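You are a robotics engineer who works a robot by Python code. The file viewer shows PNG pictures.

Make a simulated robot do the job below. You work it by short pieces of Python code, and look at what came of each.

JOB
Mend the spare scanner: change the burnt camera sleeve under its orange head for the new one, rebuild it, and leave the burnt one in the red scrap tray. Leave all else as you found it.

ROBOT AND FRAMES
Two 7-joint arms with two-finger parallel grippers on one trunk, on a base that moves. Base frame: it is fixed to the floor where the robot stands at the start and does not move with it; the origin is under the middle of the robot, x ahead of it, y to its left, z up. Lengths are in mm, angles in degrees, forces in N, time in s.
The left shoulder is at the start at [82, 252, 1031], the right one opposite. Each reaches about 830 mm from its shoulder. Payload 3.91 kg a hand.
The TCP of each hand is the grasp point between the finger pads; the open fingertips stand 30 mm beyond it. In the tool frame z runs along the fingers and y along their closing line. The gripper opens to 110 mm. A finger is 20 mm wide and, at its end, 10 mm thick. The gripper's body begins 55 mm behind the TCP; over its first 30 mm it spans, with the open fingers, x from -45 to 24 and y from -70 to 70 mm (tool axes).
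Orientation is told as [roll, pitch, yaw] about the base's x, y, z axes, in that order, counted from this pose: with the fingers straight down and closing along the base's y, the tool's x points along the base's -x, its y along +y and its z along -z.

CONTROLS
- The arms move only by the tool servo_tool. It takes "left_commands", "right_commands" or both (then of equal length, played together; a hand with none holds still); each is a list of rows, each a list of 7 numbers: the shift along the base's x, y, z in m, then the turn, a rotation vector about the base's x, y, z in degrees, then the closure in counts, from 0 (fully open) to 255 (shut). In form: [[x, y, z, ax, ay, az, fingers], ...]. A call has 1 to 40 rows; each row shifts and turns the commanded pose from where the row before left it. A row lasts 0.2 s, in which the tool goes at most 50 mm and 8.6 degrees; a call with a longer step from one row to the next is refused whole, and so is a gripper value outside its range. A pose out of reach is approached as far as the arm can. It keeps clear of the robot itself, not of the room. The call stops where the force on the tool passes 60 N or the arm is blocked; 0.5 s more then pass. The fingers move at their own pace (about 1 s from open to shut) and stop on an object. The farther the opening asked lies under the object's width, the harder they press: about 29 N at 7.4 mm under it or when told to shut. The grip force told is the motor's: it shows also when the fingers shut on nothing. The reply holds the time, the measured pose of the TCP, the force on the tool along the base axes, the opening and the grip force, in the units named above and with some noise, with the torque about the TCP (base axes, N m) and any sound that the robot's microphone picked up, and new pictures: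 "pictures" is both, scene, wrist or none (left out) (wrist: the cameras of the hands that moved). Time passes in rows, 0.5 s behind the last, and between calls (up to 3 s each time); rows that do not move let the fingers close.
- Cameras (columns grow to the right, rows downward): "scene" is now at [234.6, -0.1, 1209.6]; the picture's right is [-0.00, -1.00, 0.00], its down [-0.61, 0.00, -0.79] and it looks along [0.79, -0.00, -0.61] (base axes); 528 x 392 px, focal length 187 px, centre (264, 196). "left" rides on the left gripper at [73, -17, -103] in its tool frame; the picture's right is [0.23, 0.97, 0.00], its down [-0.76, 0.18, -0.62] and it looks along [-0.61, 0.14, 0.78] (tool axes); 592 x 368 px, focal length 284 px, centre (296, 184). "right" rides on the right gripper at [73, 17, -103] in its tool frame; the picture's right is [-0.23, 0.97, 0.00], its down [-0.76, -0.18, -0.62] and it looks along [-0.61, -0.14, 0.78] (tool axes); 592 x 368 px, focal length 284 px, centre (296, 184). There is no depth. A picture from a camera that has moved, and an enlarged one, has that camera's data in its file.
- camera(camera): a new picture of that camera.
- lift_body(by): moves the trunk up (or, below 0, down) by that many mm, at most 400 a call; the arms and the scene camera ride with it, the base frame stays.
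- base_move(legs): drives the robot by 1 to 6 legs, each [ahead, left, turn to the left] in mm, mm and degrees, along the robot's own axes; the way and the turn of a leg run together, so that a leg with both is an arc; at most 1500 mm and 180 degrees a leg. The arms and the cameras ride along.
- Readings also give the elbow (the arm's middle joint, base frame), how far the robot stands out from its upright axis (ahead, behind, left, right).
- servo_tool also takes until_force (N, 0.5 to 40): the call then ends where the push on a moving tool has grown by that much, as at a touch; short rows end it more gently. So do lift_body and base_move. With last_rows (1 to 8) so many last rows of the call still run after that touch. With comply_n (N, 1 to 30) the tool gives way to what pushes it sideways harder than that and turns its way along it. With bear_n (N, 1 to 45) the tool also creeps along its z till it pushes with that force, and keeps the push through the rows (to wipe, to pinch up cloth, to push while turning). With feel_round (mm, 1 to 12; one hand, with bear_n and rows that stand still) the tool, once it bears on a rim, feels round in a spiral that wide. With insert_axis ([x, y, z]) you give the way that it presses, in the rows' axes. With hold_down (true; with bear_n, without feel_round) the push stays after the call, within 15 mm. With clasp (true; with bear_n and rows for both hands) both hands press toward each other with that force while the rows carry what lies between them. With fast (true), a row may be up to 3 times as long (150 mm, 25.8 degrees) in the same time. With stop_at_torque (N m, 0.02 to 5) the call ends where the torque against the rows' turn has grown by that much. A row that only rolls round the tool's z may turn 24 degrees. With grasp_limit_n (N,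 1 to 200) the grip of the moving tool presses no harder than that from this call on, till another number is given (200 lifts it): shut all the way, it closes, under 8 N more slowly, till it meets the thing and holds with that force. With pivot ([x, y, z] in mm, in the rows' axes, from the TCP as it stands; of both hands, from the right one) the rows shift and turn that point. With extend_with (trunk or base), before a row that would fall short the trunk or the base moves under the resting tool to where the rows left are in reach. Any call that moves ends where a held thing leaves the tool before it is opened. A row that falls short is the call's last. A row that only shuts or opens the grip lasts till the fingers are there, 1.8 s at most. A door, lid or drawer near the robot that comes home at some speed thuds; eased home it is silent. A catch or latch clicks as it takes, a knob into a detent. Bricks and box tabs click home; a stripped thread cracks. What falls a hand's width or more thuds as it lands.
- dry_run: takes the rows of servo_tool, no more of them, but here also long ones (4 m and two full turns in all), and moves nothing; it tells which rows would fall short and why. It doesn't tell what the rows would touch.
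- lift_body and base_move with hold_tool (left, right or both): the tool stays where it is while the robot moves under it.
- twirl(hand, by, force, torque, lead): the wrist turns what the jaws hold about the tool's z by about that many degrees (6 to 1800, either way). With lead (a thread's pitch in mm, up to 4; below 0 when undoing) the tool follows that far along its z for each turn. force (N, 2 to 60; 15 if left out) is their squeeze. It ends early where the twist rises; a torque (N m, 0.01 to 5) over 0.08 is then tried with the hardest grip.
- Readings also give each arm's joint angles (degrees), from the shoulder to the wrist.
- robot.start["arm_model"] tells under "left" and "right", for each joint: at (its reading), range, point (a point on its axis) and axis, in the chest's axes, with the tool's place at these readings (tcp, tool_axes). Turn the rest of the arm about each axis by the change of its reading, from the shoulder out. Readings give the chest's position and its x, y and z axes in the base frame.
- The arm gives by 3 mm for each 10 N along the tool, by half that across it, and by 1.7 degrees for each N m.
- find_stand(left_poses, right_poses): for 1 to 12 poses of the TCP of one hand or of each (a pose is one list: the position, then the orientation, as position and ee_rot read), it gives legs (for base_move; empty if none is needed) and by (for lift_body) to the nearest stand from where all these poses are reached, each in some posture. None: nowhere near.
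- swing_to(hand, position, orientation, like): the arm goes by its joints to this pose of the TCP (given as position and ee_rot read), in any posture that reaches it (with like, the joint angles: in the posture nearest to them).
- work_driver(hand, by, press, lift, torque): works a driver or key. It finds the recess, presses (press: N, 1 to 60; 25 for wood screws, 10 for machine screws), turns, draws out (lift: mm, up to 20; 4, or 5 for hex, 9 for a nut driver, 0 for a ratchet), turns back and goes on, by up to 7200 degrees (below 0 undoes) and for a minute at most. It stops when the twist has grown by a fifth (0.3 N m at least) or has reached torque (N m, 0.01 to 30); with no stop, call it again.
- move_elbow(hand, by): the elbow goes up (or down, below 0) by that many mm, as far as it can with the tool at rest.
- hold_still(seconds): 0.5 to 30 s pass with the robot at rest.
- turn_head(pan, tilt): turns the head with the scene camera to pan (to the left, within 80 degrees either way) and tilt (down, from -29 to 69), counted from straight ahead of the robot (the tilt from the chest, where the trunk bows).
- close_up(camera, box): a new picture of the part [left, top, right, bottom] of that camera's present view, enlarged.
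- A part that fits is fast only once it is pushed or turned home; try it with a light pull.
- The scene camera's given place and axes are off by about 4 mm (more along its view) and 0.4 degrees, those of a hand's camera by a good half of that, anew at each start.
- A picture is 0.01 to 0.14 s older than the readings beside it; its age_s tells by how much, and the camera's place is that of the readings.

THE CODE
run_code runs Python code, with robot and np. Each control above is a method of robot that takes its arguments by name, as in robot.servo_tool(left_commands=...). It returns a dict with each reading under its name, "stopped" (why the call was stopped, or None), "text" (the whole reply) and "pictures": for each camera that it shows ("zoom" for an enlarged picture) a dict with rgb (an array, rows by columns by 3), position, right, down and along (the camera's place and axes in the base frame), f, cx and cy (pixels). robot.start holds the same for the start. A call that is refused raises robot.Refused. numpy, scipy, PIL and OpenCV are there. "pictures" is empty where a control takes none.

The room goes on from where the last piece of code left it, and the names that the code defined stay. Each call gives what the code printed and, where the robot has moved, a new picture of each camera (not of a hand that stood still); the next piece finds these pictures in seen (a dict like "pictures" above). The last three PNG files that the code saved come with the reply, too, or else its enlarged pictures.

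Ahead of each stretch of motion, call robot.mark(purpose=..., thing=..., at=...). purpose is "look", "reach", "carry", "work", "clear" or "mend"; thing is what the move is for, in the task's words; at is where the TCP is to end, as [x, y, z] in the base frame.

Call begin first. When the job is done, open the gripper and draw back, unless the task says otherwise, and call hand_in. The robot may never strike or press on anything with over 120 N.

Request:
begin()

```text
The code runs in /workdir/runs/start0.
time_s: 0.0
left_position: [442.5, 188.3, 984.5]
left_ee_rot: [0.0, 0.0, 0.0]
left_force: [-0.5, -0.2, -0.4]
left_moment: [-0.05, 0.04, -0.05]
left_opening: 110.2
left_finger_force: 0.0
left_joint angles: [122.7, 40.9, -61.6, 115.4, -78.3, 115.2, -103.1]
left_elbow: [350.0, 449.4, 1040.8]
right_position: [335.2, -144.2, 1038.0]
right_ee_rot: [0.0, 0.0, 0.0]
right_force: [1.1, 0.1, -0.6]
right_moment: [0.0, -0.01, 0.0]
right_opening: 109.8
right_finger_force: 0.0
right_joint angles: [131.0, 33.5, -55.9, 127.4, -60.1, 115.2, -77.6]
right_elbow: [369.2, -415.1, 1082.6]
trunk travel left (down, up): [-292.0, 222.0]
robot x, y, heading: [-3.5, 0.6, 0.0]
stands out: [487.0, 317.0, 525.0, 491.0]
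chest position: [66.3, 0.3, 1042.1]
chest axes: [[0.8287, 0.0, -0.5596], [0.0, 1.0, 0.0], [0.5596, 0.0, 0.8287]]
head pan, tilt: [-0.1, 37.9]
at 0 s; pictures: scene, right, left
```

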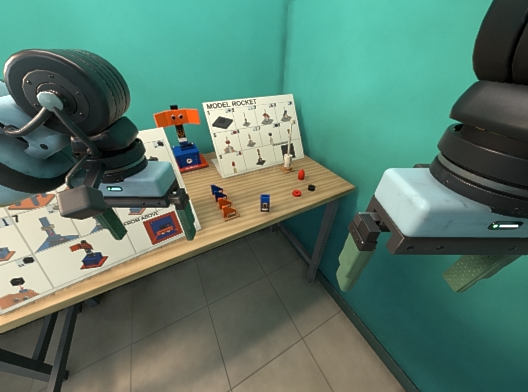

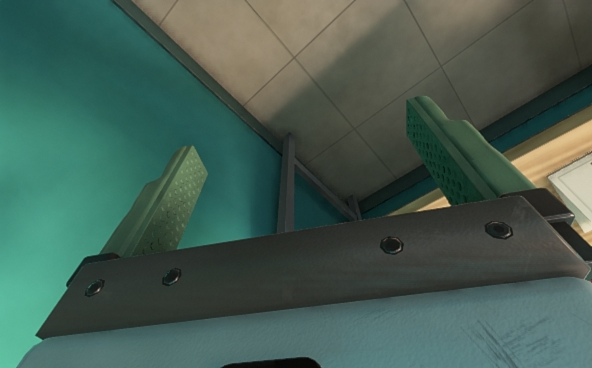

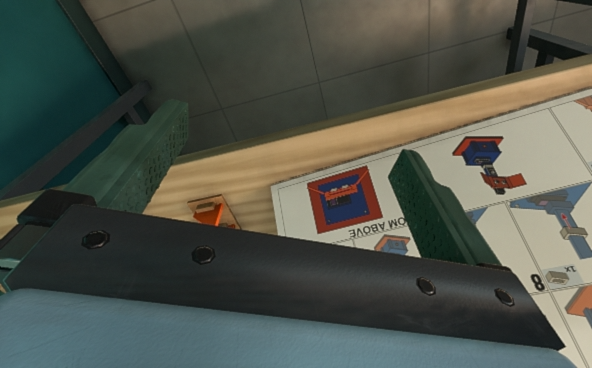

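```python
print(robot.start.keys())
print(robot.start['text'])
from PIL import Image
def save(p,name,scale=1):
    im=Image.fromarray(np.asarray(p['rgb']).astype(np.uint8))
    if scale!=1: im=im.resize((int(im.width*scale),int(im.height*scale)),Image.LANCZOS)
    im.save(name)
r=robot.close_up(camera='scene',box=[140,80,330,230])
p=r['pictures']['zoom']; print({k:(v if k!='rgb' else v.shape) for k,v in p.items()})
save(p,'z1.png')
r=robot.close_up(camera='scene',box=[0,150,220,320])
save(r['pictures']['zoom'],'z2.png')
print(robot.start['arm_model'])
```

```text
dict_keys(['stopped', 'text', 'time_s', 'left_position', 'left_ee_rot', 'left_force', 'left_moment', 'left_opening', 'left_finger_force', 'left_joint angles', 'left_elbow', 'right_position', 'right_ee_rot', 'right_force', 'right_moment', 'right_opening', 'right_finger_force', 'right_joint angles', 'right_elbow', 'trunk travel left (down, up)', 'robot x, y, heading', 'stands out', 'chest position', 'chest axes', 'head pan, tilt', 'pictures', 'arm_model'])
time_s: 0.0
left_position: [442.5, 188.3, 984.5]
left_ee_rot: [0.0, 0.0, 0.0]
left_force: [-0.5, -0.2, -0.4]
left_moment: [-0.05, 0.04, -0.05]
left_opening: 110.2
left_finger_force: 0.0
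left_joint angles: [122.7, 40.9, -61.6, 115.4, -78.3, 115.2, -103.1]
left_elbow: [350.0, 449.4, 1040.8]
right_position: [335.2, -144.2, 1038.0]
right_ee_rot: [0.0, 0.0, 0.0]
right_force: [1.1, 0.1, -0.6]
right_moment: [0.0, -0.01, 0.0]
right_opening: 109.8
right_finger_force: 0.0
right_joint angles: [131.0, 33.5, -55.9, 127.4, -60.1, 115.2, -77.6]
right_elbow: [369.2, -415.1, 1082.6]
trunk travel left (down, up): [-292.0, 222.0]
robot x, y, heading: [-3.5, 0.6, 0.0]
stands out: [487.0, 317.0, 525.0, 491.0]
chest position: [66.3, 0.3, 1042.1]
chest axes: [[0.8287, 0.0, -0.5596], [0.0, 1.0, 0.0], [0.5596, 0.0, 0.8287]]
head pan, tilt: [-0.1, 37.9]
{'position': array([ 2.3460e+02, -1.0000e-01,  1.2096e+03]), 'right': array([-9.e-04, -1.e+00,  0.e+00]), 'down': array([-6.148e-01,  6.000e-04, -7.887e-01]), 'along': array([ 7.887e-01, -7.000e-04, -6.148e-01]), 'f': 488.0, 'cx': 339.8, 'cy': 303.1, 'age_s': 0.03, 'rgb': (392, 528, 3)}
{'left': {'at': [122.73, 40.88, -61.6, 115.39, -78.35, 115.16, -103.09], 'range': [[-66.0, 170.0], [-23.0, 147.0], [-147.0, 147.0], [2.0, 144.0], [-164.0, 164.0], [-115.0, 115.0], [-172.0, 172.0]], 'point': [[20.0, 182.0, 0.0], [20.0, 252.0, 0.0], [83.5, 317.3, 40.8], [238.5, 449.9, 157.4], [252.0, 372.4, 223.6], [237.9, 188.3, 321.2], [268.7, 188.3, 275.6]], 'axis': [[0.0, -1.0, 0.0], [-0.5406, 0.0, 0.8412], [-0.6361, -0.6545, -0.4088], [0.7375, -0.3597, -0.5717], [0.0676, 0.8815, -0.4674], [0.8071, 0.2271, 0.545], [-0.5596, 0.0, 0.8288]], 'slides': [False, False, False, False, False, False, False], 'tcp': [344.2, 188.3, 163.7], 'tool_axes': [[-0.8288, -0.0006, -0.5596], [-0.0005, 1.0, -0.0003], [0.5596, 0.0, -0.8288]]}, 'right': {'at': [130.97, 33.54, -55.91, 127.38, -60.11, 115.16, -77.55], 'range': [[-66.0, 170.0], [-23.0, 147.0], [-147.0, 147.0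], [2.0, 144.0], [-164.0, 164.0], [-115.0, 115.0], [-172.0, 172.0]], 'point': [[20.0, -182.0, 0.0], [20.0, -252.0, 0.0], [82.8, -307.2, 54.6], [228.8, -415.2, 203.6], [204.1, -328.9, 253.7], [120.6, -144.2, 304.4], [151.4, -144.3, 258.8]], 'axis': [[0.0, -1.0, 0.0], [0.6557, 0.0, -0.755], [0.6293, -0.5526, 0.5465], [-0.7769, -0.4671, 0.4222], [-0.3995, 0.884, 0.243], [-0.8091, -0.2153, -0.5468], [0.56, -0.0002, -0.8285]], 'slides': [False, False, False, False, False, False, False], 'tcp': [227.0, -144.3, 147.0], 'tool_axes': [[-0.8285, 0.0002, -0.56], [0.0003, 1.0, -0.0001], [0.56, -0.0002, -0.8285]]}}
at 0 s; pictures: z1.png, z2.png
```

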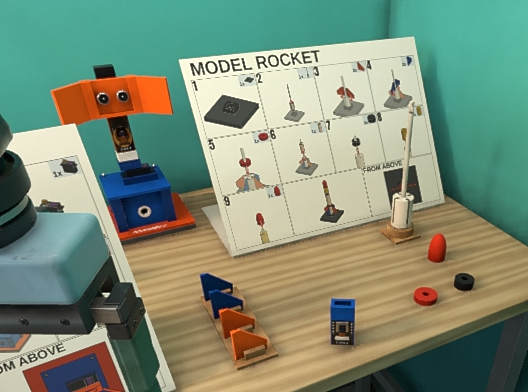

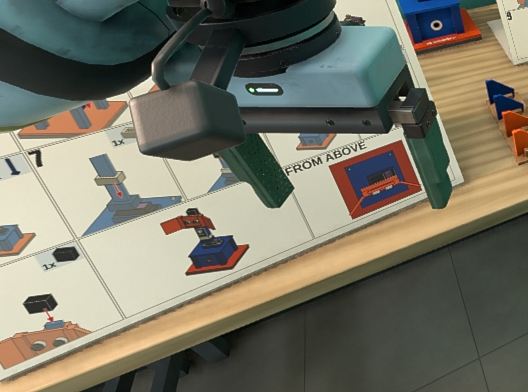

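```python
def zoom(cam,box,name,scale=1):
    r=robot.close_up(camera=cam,box=[int(b) for b in box]); p=r['pictures']['zoom']; save(p,name,scale); return p
A0=zoom('scene',[136,98,232,178],'z1.png',2)
A1=zoom('scene',[222,165,310,230],'z2.png',2)
S0=robot.camera(camera='scene')['pictures']['scene']; save(S0,'z3.png',2)
```

```text
at 0 s; pictures: z1.png, z2.png, z3.png
```

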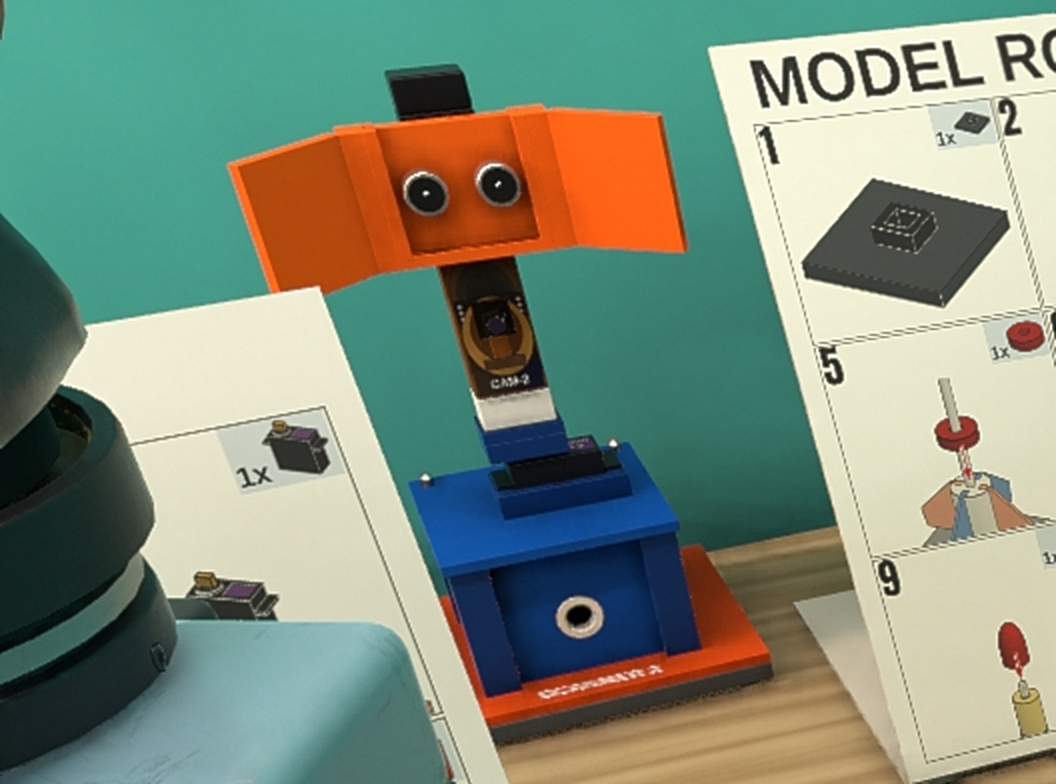

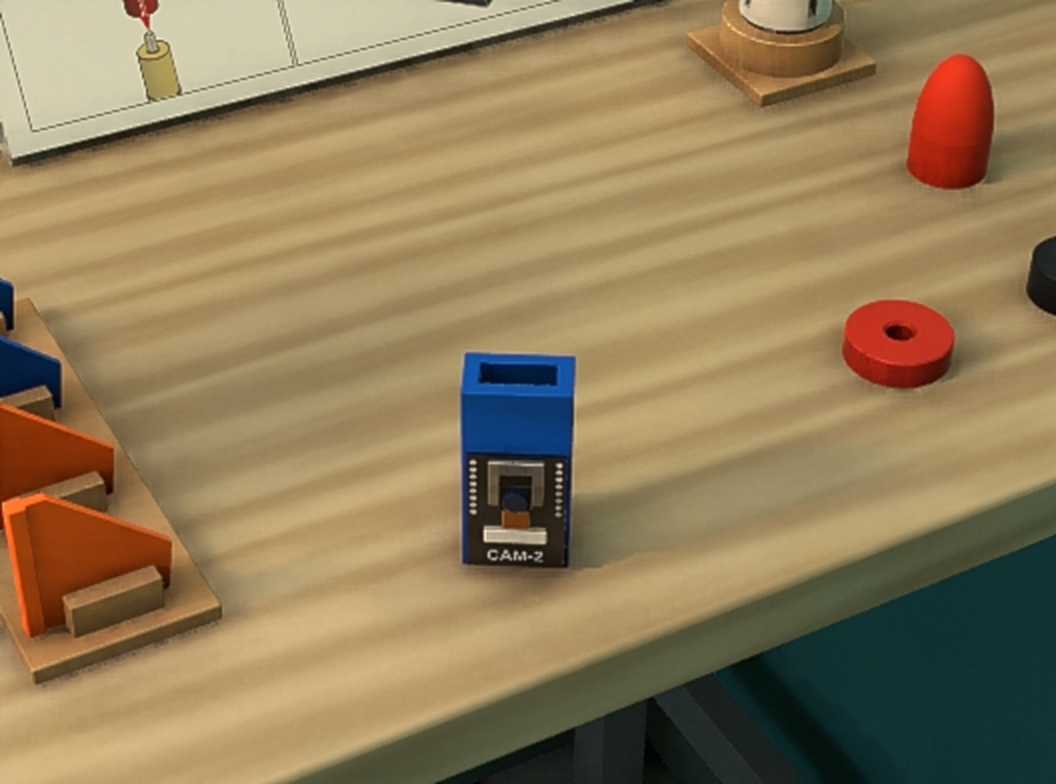

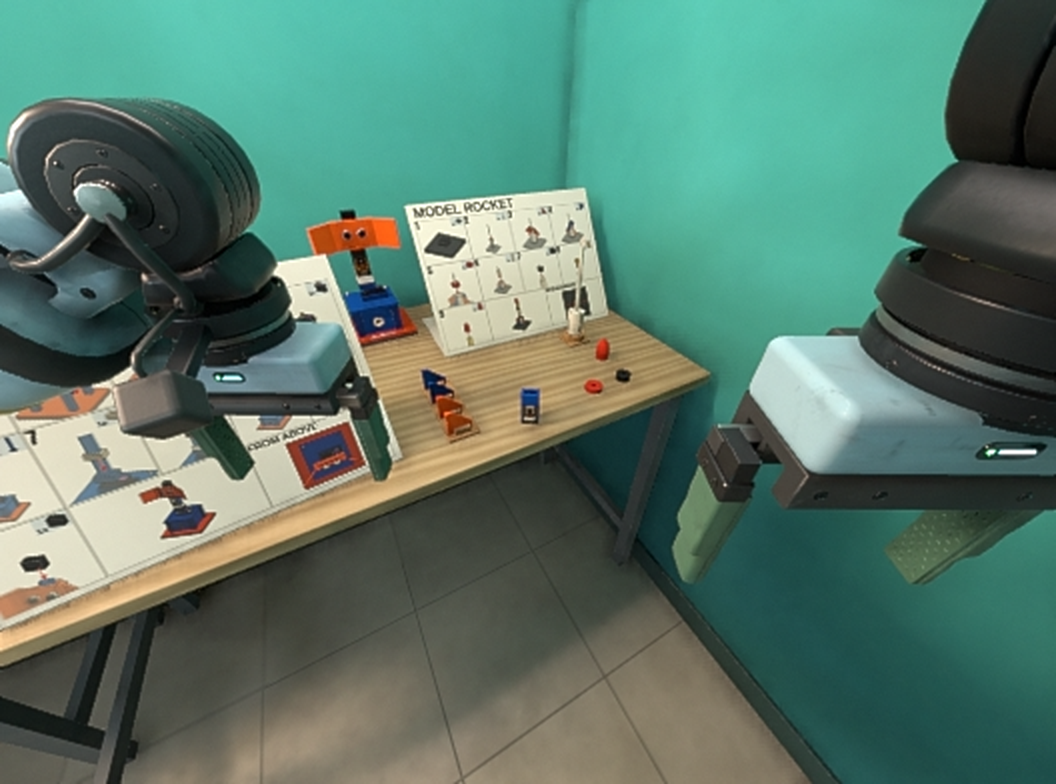

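```python
robot.mark(purpose='look',thing='red scrap tray and scanner sheet',at=[442.5,188.3,984.5])
r=robot.turn_head(pan=55,tilt=30)
print(r['text'])
S1=r['pictures']['scene']; save(S1,'z1.png',2)
```

```text
time_s: 1.6
left_position: [442.5, 188.2, 984.5]
left_ee_rot: [0.0, 0.0, 0.0]
left_force: [0.5, 0.3, 0.2]
left_moment: [0.01, -0.01, 0.0]
left_opening: 110.2
left_finger_force: 0.1
left_joint angles: [122.7, 40.9, -61.6, 115.4, -78.3, 115.2, -103.1]
left_elbow: [350.0, 449.4, 1040.8]
right_position: [335.2, -144.2, 1038.0]
right_ee_rot: [0.0, 0.0, 0.0]
right_force: [0.2, -0.4, -0.1]
right_moment: [-0.01, 0.01, 0.03]
right_opening: 109.8
right_finger_force: 0.1
right_joint angles: [131.0, 33.5, -55.9, 127.4, -60.1, 115.2, -77.6]
right_elbow: [369.2, -415.1, 1082.6]
trunk travel left (down, up): [-292.0, 222.0]
robot x, y, heading: [-3.5, 0.6, 0.0]
stands out: [487.0, 317.0, 525.0, 491.0]
chest position: [66.3, 0.3, 1042.1]
chest axes: [[0.8287, 0.0, -0.5596], [0.0, 1.0, 0.0], [0.5596, 0.0, 0.8287]]
head pan, tilt: [54.9, 30.1]
at 2 s; pictures: scene, z1.png
```

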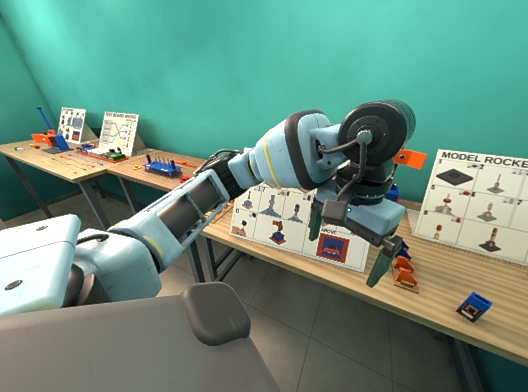

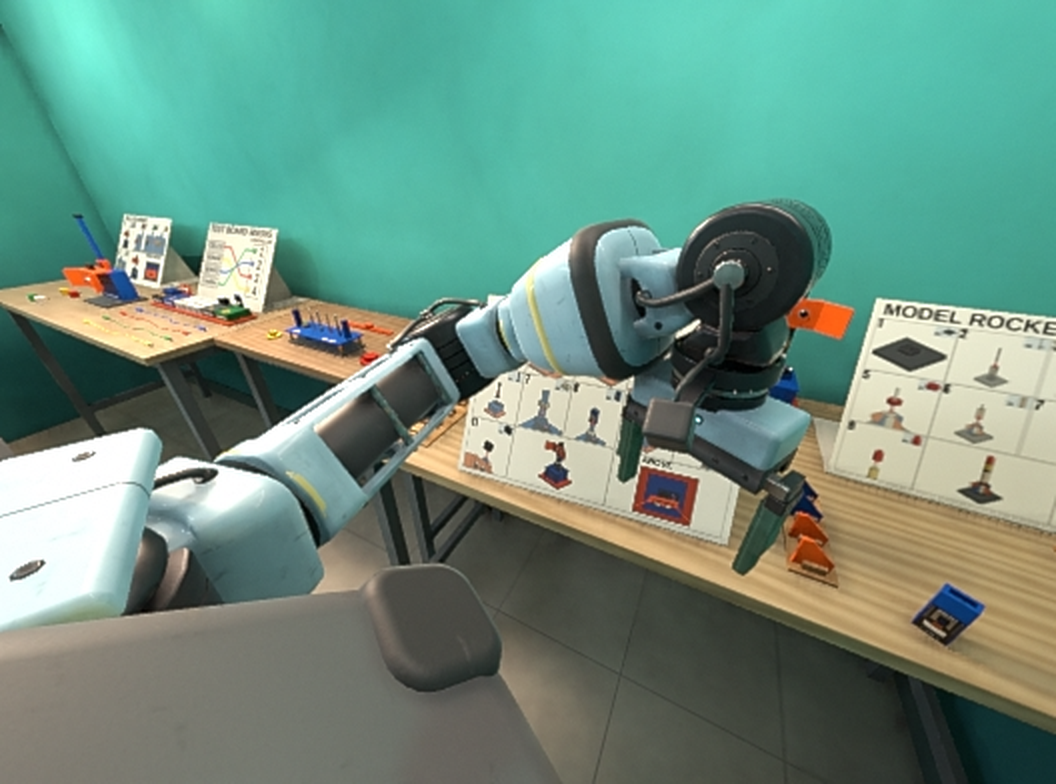

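```python
print({k:(v if k!='rgb' else v.shape) for k,v in S1.items()})
B0=zoom('scene',[0,90,130,190],'z1.png',2)
B1=zoom('scene',[120,135,250,235],'z2.png',2)
B2=zoom('scene',[220,165,380,285],'z3.png',2)
```

```text
{'position': array([ 199.9,   74.8, 1221.8]), 'right': array([ 0.8182, -0.575 ,  0.    ]), 'down': array([-0.2883, -0.4103, -0.8651]), 'along': array([ 0.4974,  0.7078, -0.5015]), 'f': 186.7, 'cx': 264.0, 'cy': 196.0, 'age_s': 0.043, 'rgb': (392, 528, 3)}
at 2 s; pictures: z1.png, z2.png, z3.png
```

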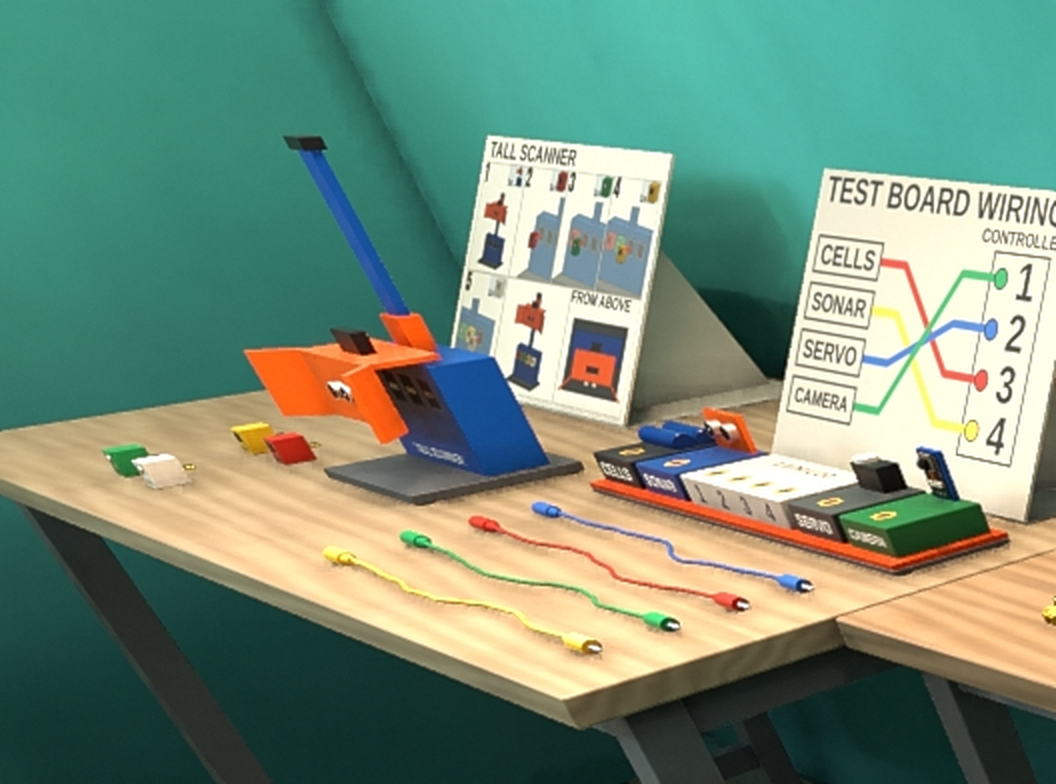

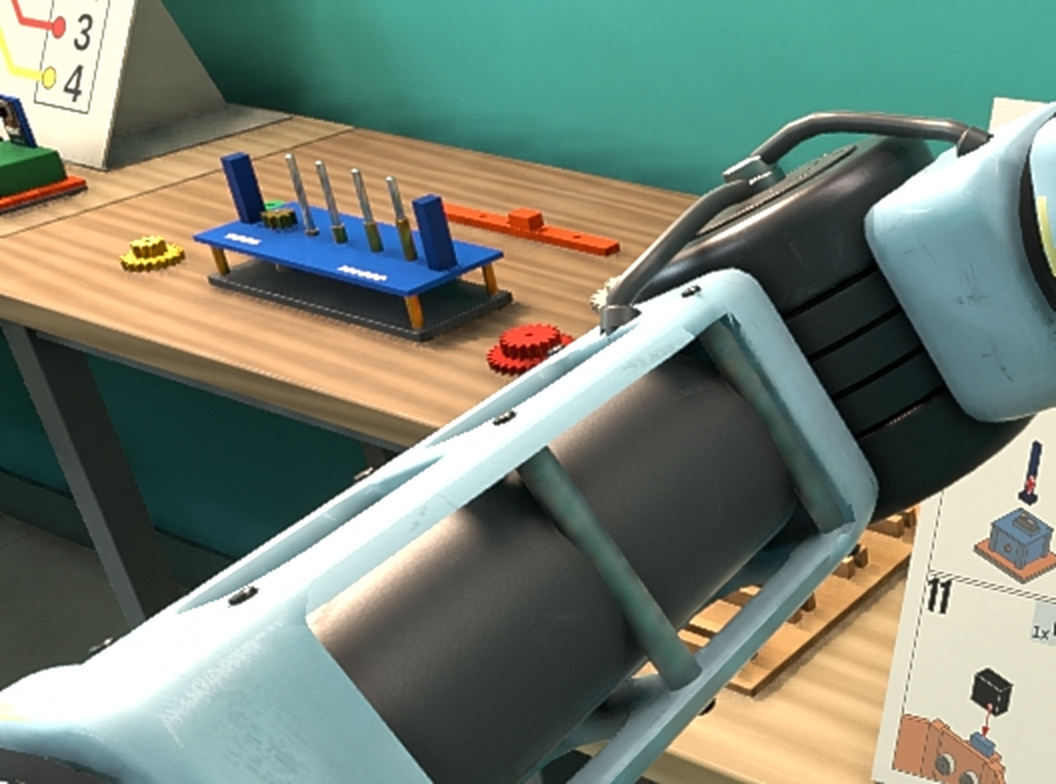

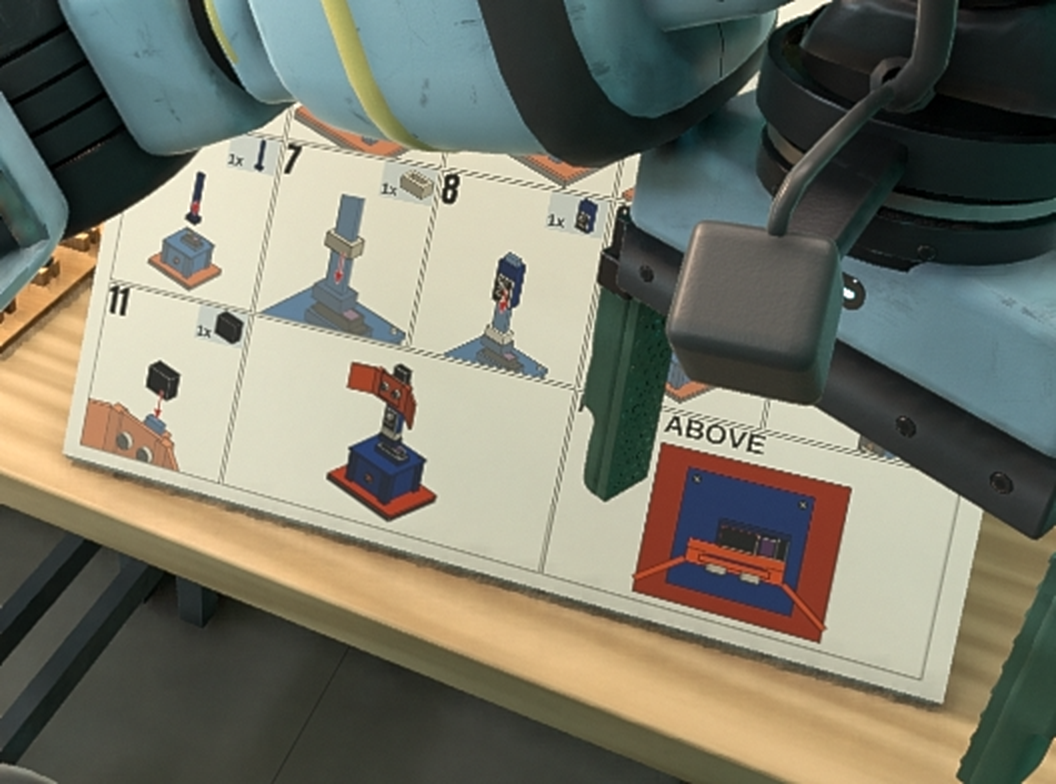

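```python
def ray(p,u,v):
    d=np.array(p['along'])+np.array(p['right'])*(u-p['cx'])/p['f']+np.array(p['down'])*(v-p['cy'])/p['f']
    return np.array(p['position'],float),d/np.linalg.norm(d)
def onz(p,u,v,z):
    o,d=ray(p,u,v); return o+d*(z-o[2])/d[2]
def tri(*obs):
    A=np.zeros((3,3));b=np.zeros(3);R=[]
    for p,u,v in obs:
        o,d=ray(p,u,v);M=np.eye(3)-np.outer(d,d);A+=M;b+=M@o;R.append((M,o))
    x=np.linalg.solve(A,b); return x,[round(float(np.linalg.norm(M@(x-o))),1) for M,o in R]
def proj(p,X):
    d=np.array(X,float)-np.array(p['position']); z=d@np.array(p['along'])
    return np.array([p['cx']+p['f']*(d@np.array(p['right']))/z,p['cy']+p['f']*(d@np.array(p['down']))/z]).T
np.set_printoptions(precision=1,suppress=True)
L0=robot.camera(camera='left')['pictures']['left']; R0=robot.camera(camera='right')['pictures']['right']
print(tri((S0,201,229),(L0,271,185),(B2,943/2,703/2)))
print(tri((A1,35/2,680/2),(L0,222,193)))
print(tri((A1,220/2,610/2),(L0,188,202),(S1,418.5,293)))
save(L0,'z1.png',2); save(R0,'z2.png',2)
```

```text
(array([619.7, 192.6, 780.7]), [1.9, 1.5, 2.2])
(array([655.4, 125.1, 775.6]), [1.9, 1.9])
(array([678.7,  79.9, 779.3]), [2.9, 1.4, 3.9])
at 2 s; pictures: z1.png, z2.png
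```

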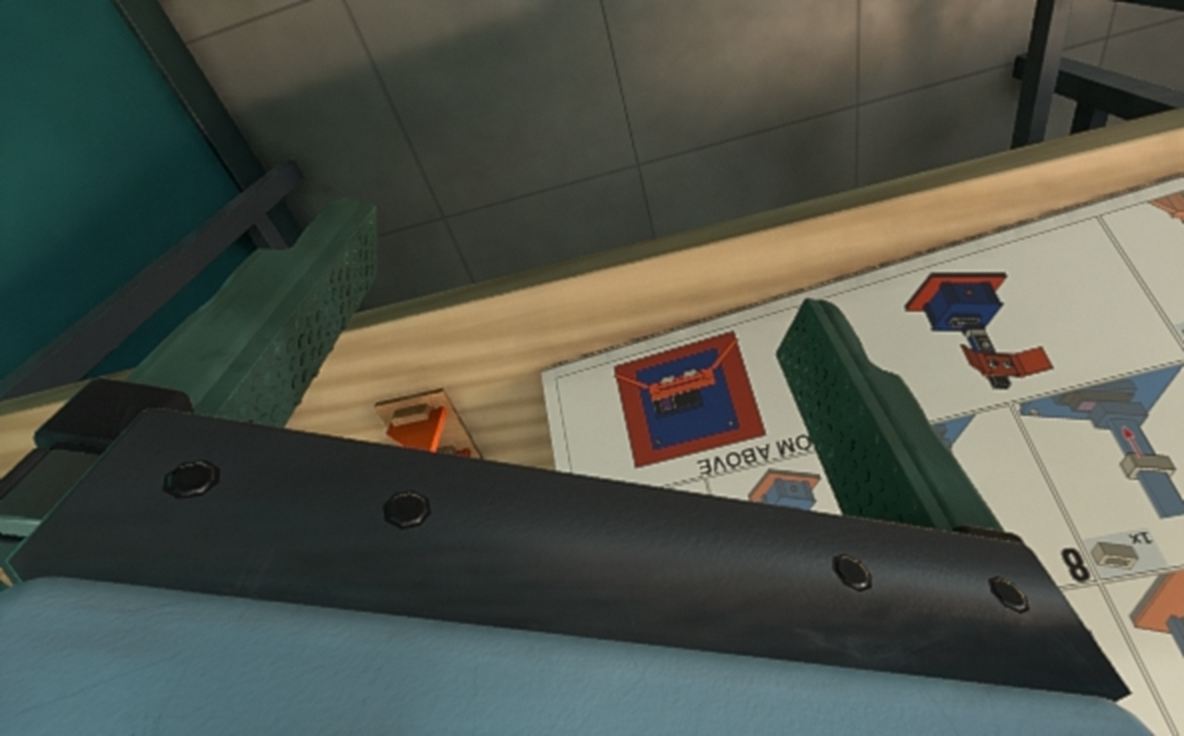

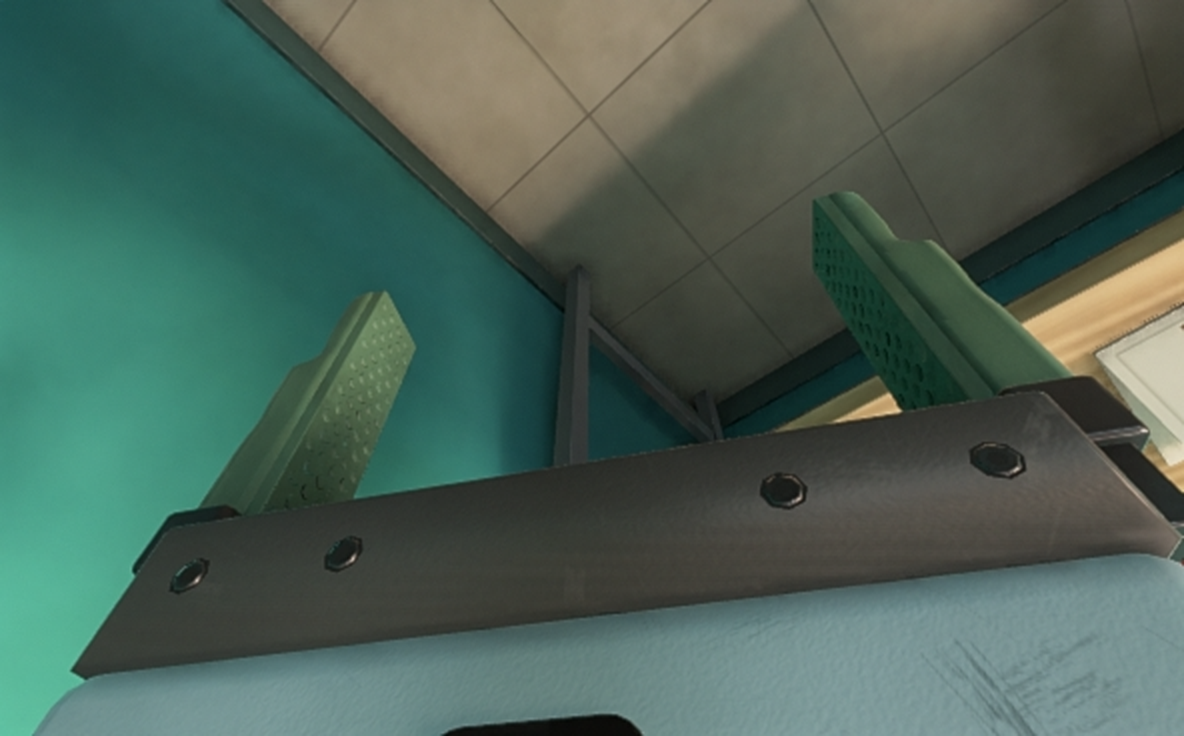

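```python
ZT=776
for n,(p,u,v) in dict(frontR=(S0,355,187),frontL=(S0,0,323),backR=(S0,302,156),back=(S0,210,152),sleeve=(A1,515/2,567/2),scanbaseFR=(A0,773/2,678/2),scanbaseF=(A0,500/2,745/2),rocketL=(S0,222,177),rocketR=(S0,304,159),sheetL=(S1,230,236),
   t1=(S1,528,365),t2=(S1,200,236),t3=(S1,107,169),t4=(S1,74,180),t5=(S1,0,150)).items():
    print(n,onz(p,u,v,ZT))
for n,(p,u,v) in dict(wallR1=(S0,318,282),wallR2=(S0,420,391),wallR3=(R0,112,0),wallR4=(R0,280,155),leg=(S0,311,282)).items():
    print(n,onz(p,u,v,0))
print(tri((A0,662/2,112/2),(S1,427,153)))
```

```text
frontR [ 849.5 -367.1  776. ]
frontL [374.6 532.3 776. ]
backR [1129.6 -198.9  776. ]
back [1178.6  291.4  776. ]
sleeve [701.9  -3.6 776. ]
scanbaseFR [1011.8  258.2  776. ]
scanbaseF [950.2 367.9 776. ]
rocketL [925.3 181.8 776. ]
rocketR [1095.5 -203.5  776. ]
sheetL [385.9 545.1 776. ]
t1 [683.5 -90.6 776. ]
t2 [300.6 605.1 776. ]
t3 [  23.5 1556.1  776. ]
t4 [-124.1 1460.2  776. ]
t5 [-710.  2582.4  776. ]
wallR1 [ 859.4 -358.3    0. ]
wallR2 [ 357.2 -702.7    0. ]
wallR3 [ 232.2 -761.8    0. ]
wallR4 [ 959.6 -370.6    0. ]
leg [ 859.5 -311.9    0. ]
(array([1110.3,  288.7, 1006.5]), [0.0, 0.0])
at 2 s; pictures: none, as the robot has not moved
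```

```python
def onplane(p,u,v,P0,N):
    o,d=ray(p,u,v);N=np.array(N,float); return o+d*((np.array(P0)-o)@N)/(d@N)
a=onz(S1,230,236,ZT); b=onz(B2,943/2,703/2,ZT); e=(b-a)/np.linalg.norm(b-a)
print(a,b,onplane(A0,160,143.5,b,e),onplane(B1,993/2,49,a,e))
a=onz(S0,222,177,ZT); b=onz(S0,304,159,ZT); e=(b-a)/np.linalg.norm(b-a)
print(a,b,onplane(A0,709/2,46/2,a,e))
r=robot.find_stand(right_poses=[[1040,350,1030,0,0,28],[1040,350,1150,0,0,28],[702,-4,830,0,0,0]])
print(r['text'])
r=robot.find_stand(right_poses=[[1040,350,930,0,-60,28],[1040,350,1150,0,-60,28]])
print(r['text'])
```

```text
[385.9 545.1 776. ] [624.3 196.1 776. ] [ 700.6  248.2 1060.6] [ 507.1  627.8 1046.8]
[925.3 181.8 776. ] [1095.5 -203.5  776. ] [1102.   259.8 1035. ]
legs: [[450.0, 300.0, 0.0], [0.0, 0.0, 30.0]]
by: 200.0
legs: [[375.0, 225.0, 0.0], [0.0, 0.0, 15.0]]
by: 0.0
at 2 s; pictures: scene
```

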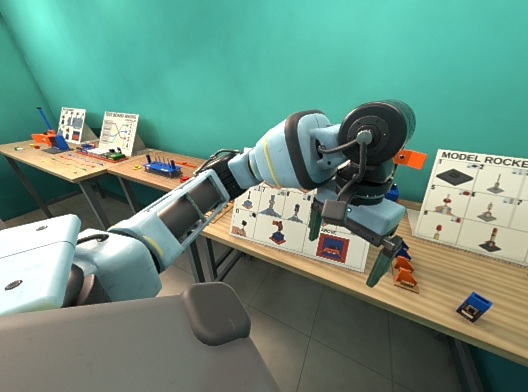

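```python
robot.mark(purpose='reach',thing='spare scanner',at=[400,380,1200])
r=robot.lift_body(by=200)
print(r['text'])
S2=robot.camera(camera='scene')['pictures']['scene']; save(S2,'z1.png',2)
```

```text
time_s: 4.7
left_position: [443.8, 187.5, 1182.9]
left_ee_rot: [-0.1, 0.0, 0.1]
left_force: [-0.3, -0.5, 0.4]
left_moment: [0.01, -0.01, -0.05]
left_opening: 110.2
left_finger_force: 0.0
left_joint angles: [100.7, 37.1, -63.8, 102.9, -85.7, 114.6, -113.5]
left_elbow: [301.3, 430.0, 1241.9]
right_position: [335.8, -143.5, 1236.2]
right_ee_rot: [0.0, 0.2, 0.0]
right_force: [-0.4, 0.2, 0.2]
right_moment: [0.02, 0.03, -0.02]
right_opening: 109.8
right_finger_force: 0.1
right_joint angles: [108.9, 34.2, -61.6, 118.0, -68.5, 115.2, -89.9]
right_elbow: [309.0, -414.3, 1285.8]
trunk travel left (down, up): [-492.0, 22.0]
robot x, y, heading: [-3.4, 0.6, 0.0]
stands out: [492.0, 280.0, 508.0, 492.0]
chest position: [3.4, 0.2, 1243.0]
chest axes: [[0.9759, 0.0, -0.2183], [0.0, 1.0, -0.0001], [0.2183, 0.0001, 0.9759]]
head pan, tilt: [54.9, 30.1]
at 5 s; pictures: scene, right, left, z1.png
```

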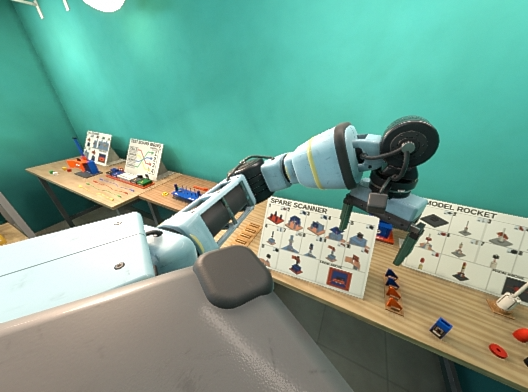

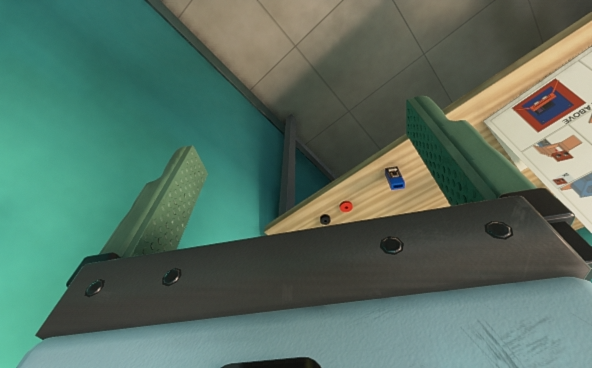

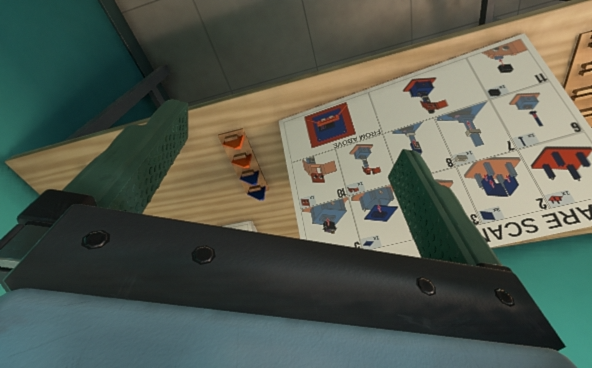

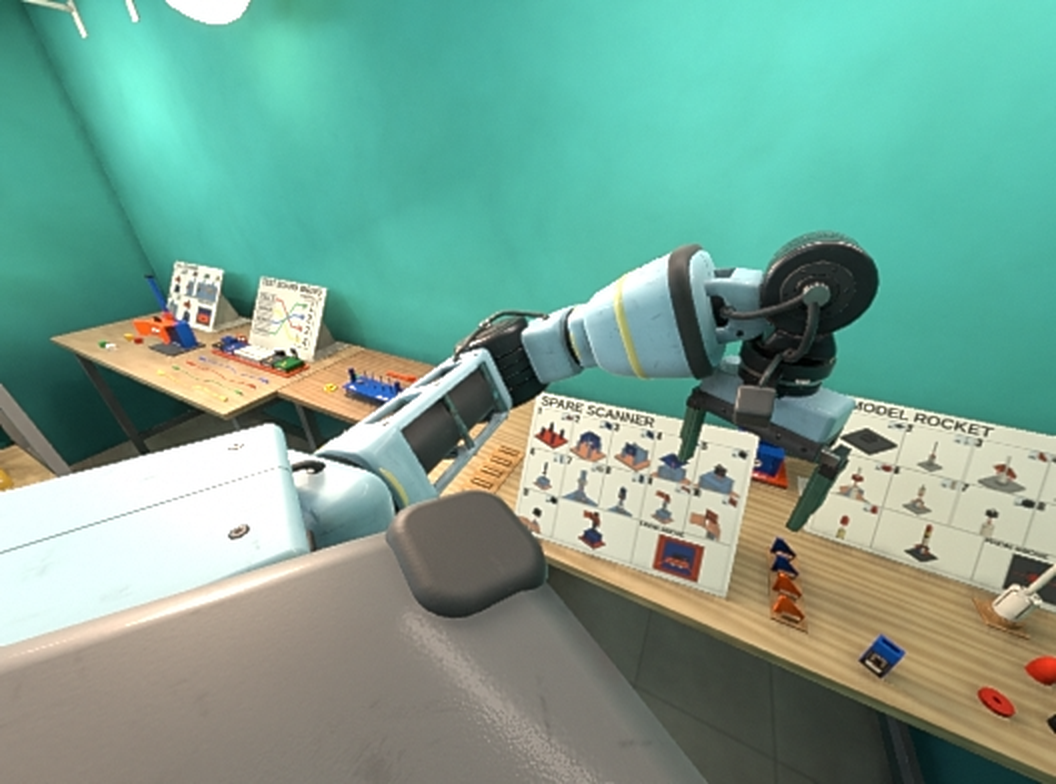

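```python
C0=zoom('scene',[250,190,390,300],'z1.png',2)
p=robot.close_up(camera='left',box=[275,95,435,205])['pictures']['zoom']
Image.fromarray(p['rgb'][::-1,::-1]).resize((1184,736),Image.LANCZOS).save('z2.png')
p=robot.close_up(camera='left',box=[390,25,550,135])['pictures']['zoom']
Image.fromarray(p['rgb'][::-1,::-1]).resize((1184,736),Image.LANCZOS).save('z3.png')
L2=seen['left'];R2=seen['right']
```

```text
at 5 s; pictures: z1.png, z2.png, z3.png
```

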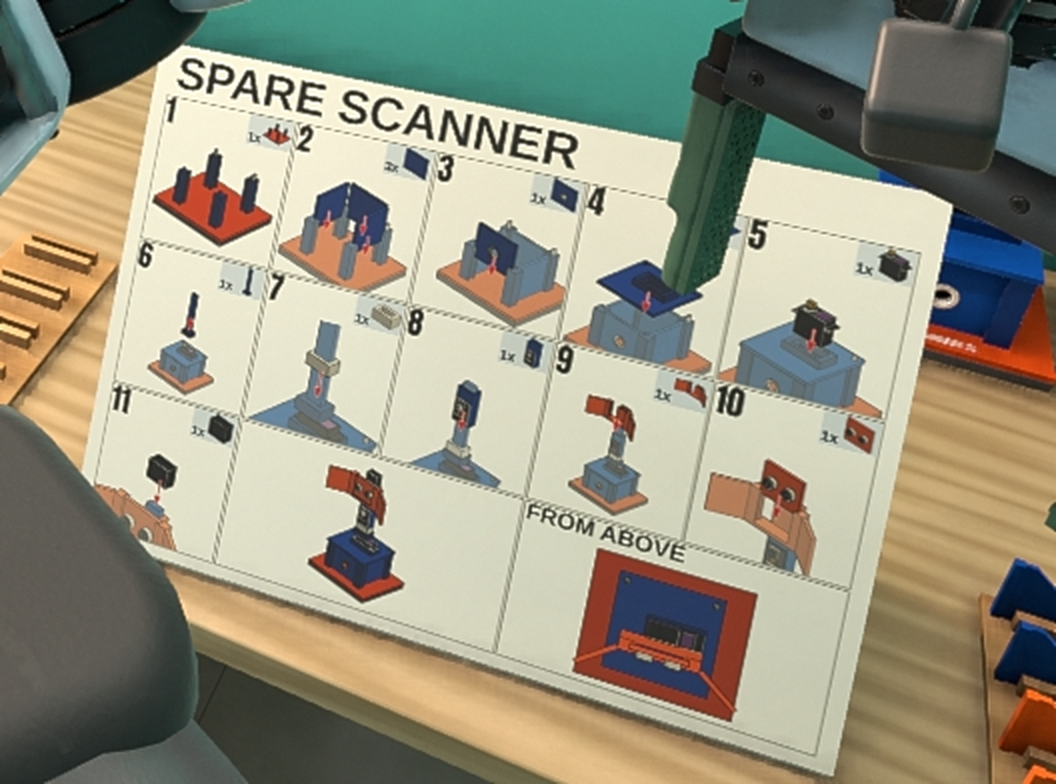

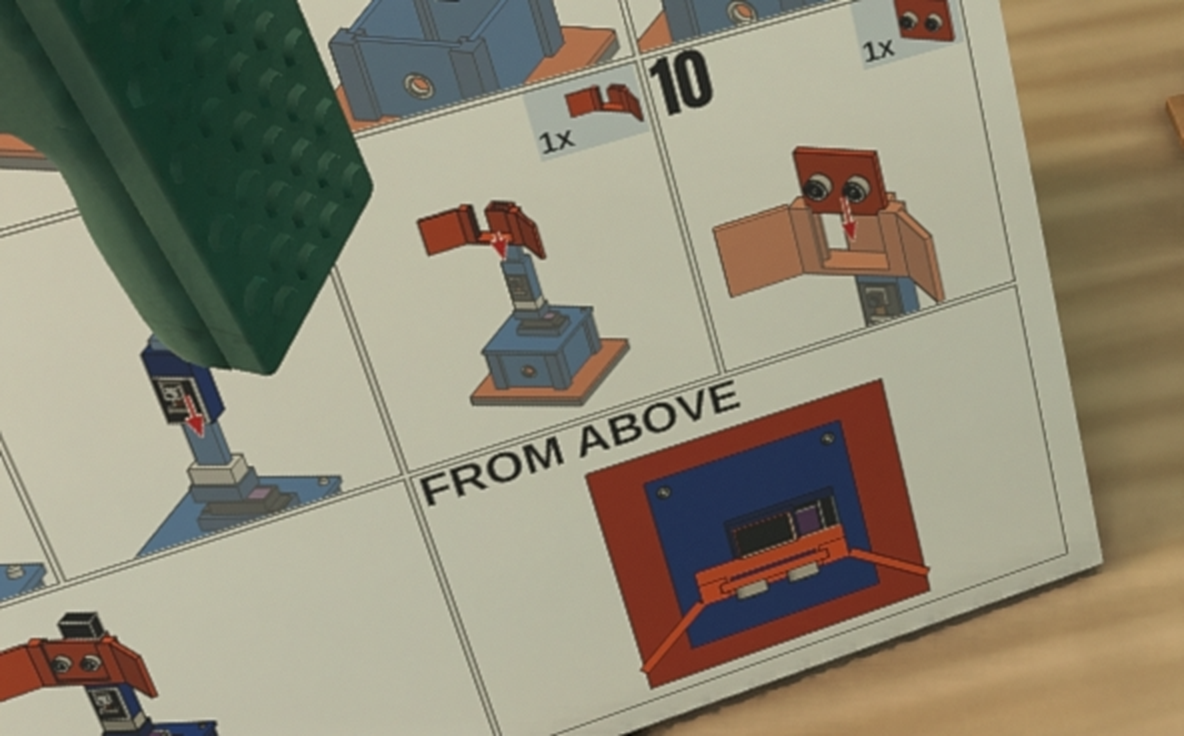

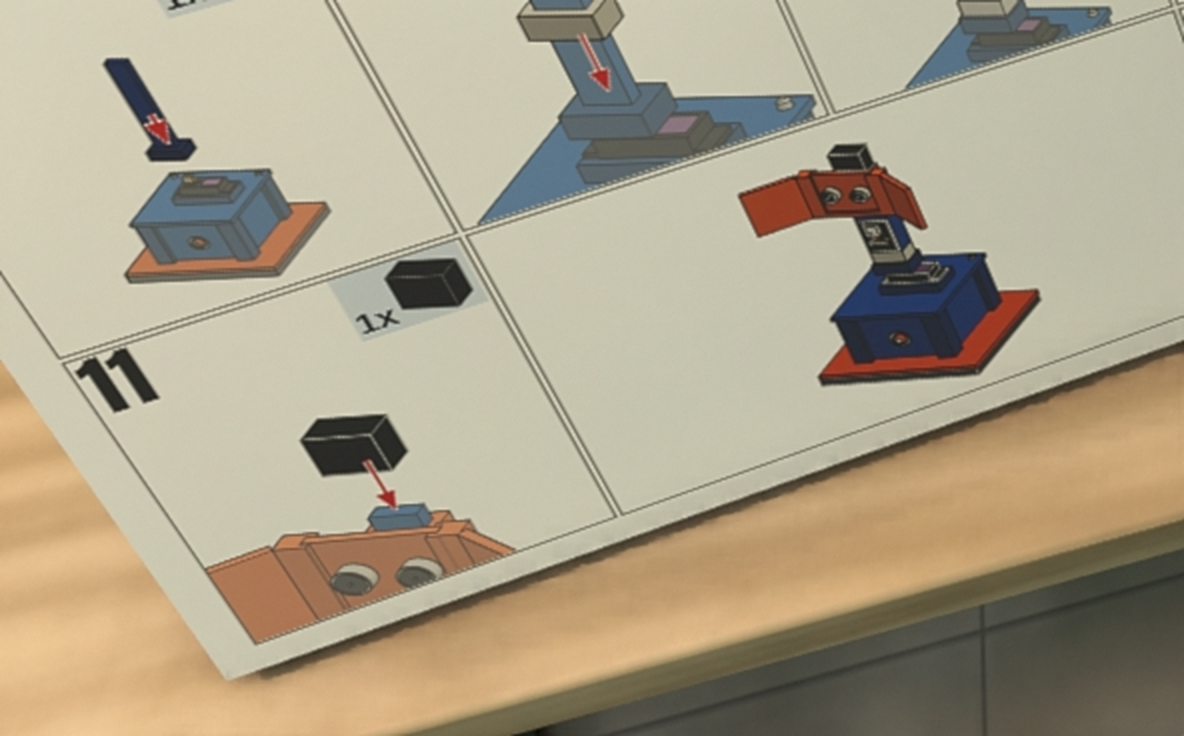

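```python
robot.mark(purpose='reach',thing='spare scanner',at=[470,290,1183])
r=robot.base_move(legs=[[140,-115,27.8]])
print(r['text'])
S3=r['pictures']['scene']; save(S3,'z1.png',2)
```

```text
time_s: 6.8
left_position: [465.1, 296.1, 1184.6]
left_ee_rot: [-0.1, 0.0, 28.0]
left_force: [-0.5, 0.5, 0.7]
left_moment: [0.02, -0.02, -0.01]
left_opening: 110.2
left_finger_force: 0.1
left_joint angles: [100.8, 37.1, -63.8, 103.0, -85.5, 114.7, -113.4]
left_elbow: [227.2, 445.6, 1245.1]
right_position: [527.3, -47.3, 1236.6]
right_ee_rot: [0.0, 0.0, 27.9]
right_force: [0.3, 0.5, -0.3]
right_moment: [-0.01, 0.03, -0.02]
right_opening: 109.8
right_finger_force: 0.0
right_joint angles: [109.1, 34.2, -61.5, 118.1, -68.4, 115.2, -89.9]
right_elbow: [630.4, -302.7, 1285.2]
trunk travel left (down, up): [-492.0, 22.0]
robot x, y, heading: [159.9, -78.1, 27.7]
stands out: [491.0, 280.0, 507.0, 492.0]
chest position: [163.9, -75.6, 1243.5]
chest axes: [[0.8623, 0.4569, -0.2182], [-0.4681, 0.8837, 0.0004], [0.193, 0.1018, 0.9759]]
head pan, tilt: [54.9, 30.1]
at 7 s; pictures: scene, right, left, z1.png
```

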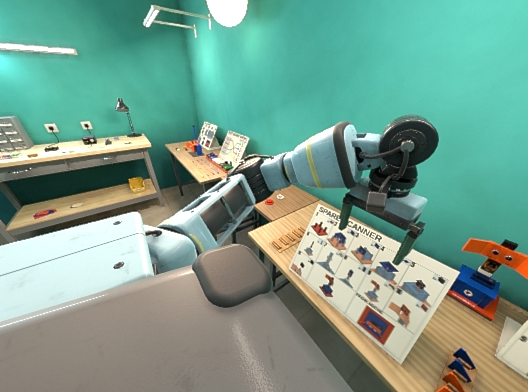

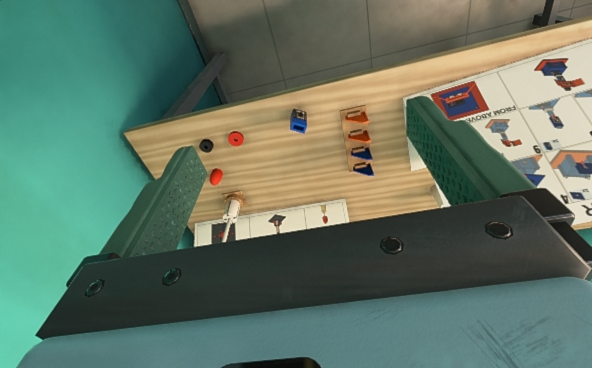

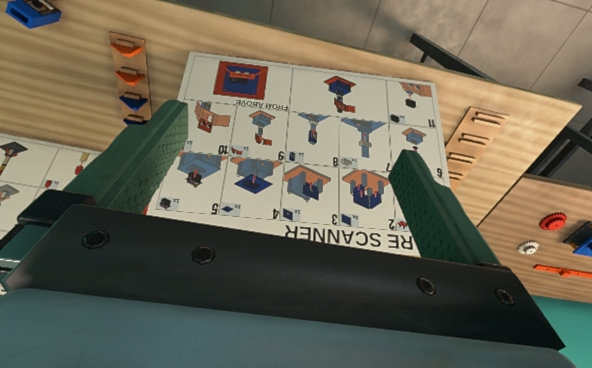

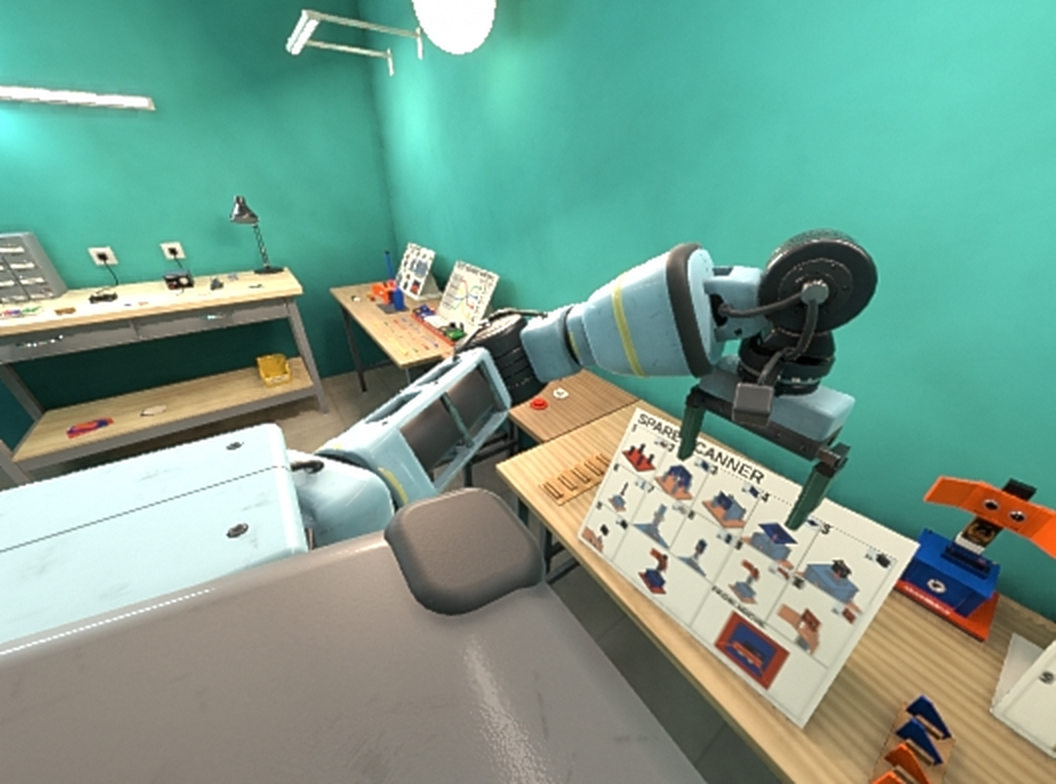

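```python
D0=zoom('scene',[0,110,165,240],'z1.png',2)
D1=zoom('scene',[420,230,528,325],'z2.png',2)
L3=seen['left'];R3=seen['right']
robot.mark(purpose='look',thing='spare scanner and red scrap tray',at=[465,296,1184])
r=robot.turn_head(pan=0,tilt=48)
S4=r['pictures']['scene']; save(S4,'z3.png',2); print(S4['position'],S4['along'])
```

```text
[ 268.1  -21.  1418.8] [ 0.6  0.3 -0.7]
at 8 s; pictures: scene, z1.png, z2.png, z3.png
```

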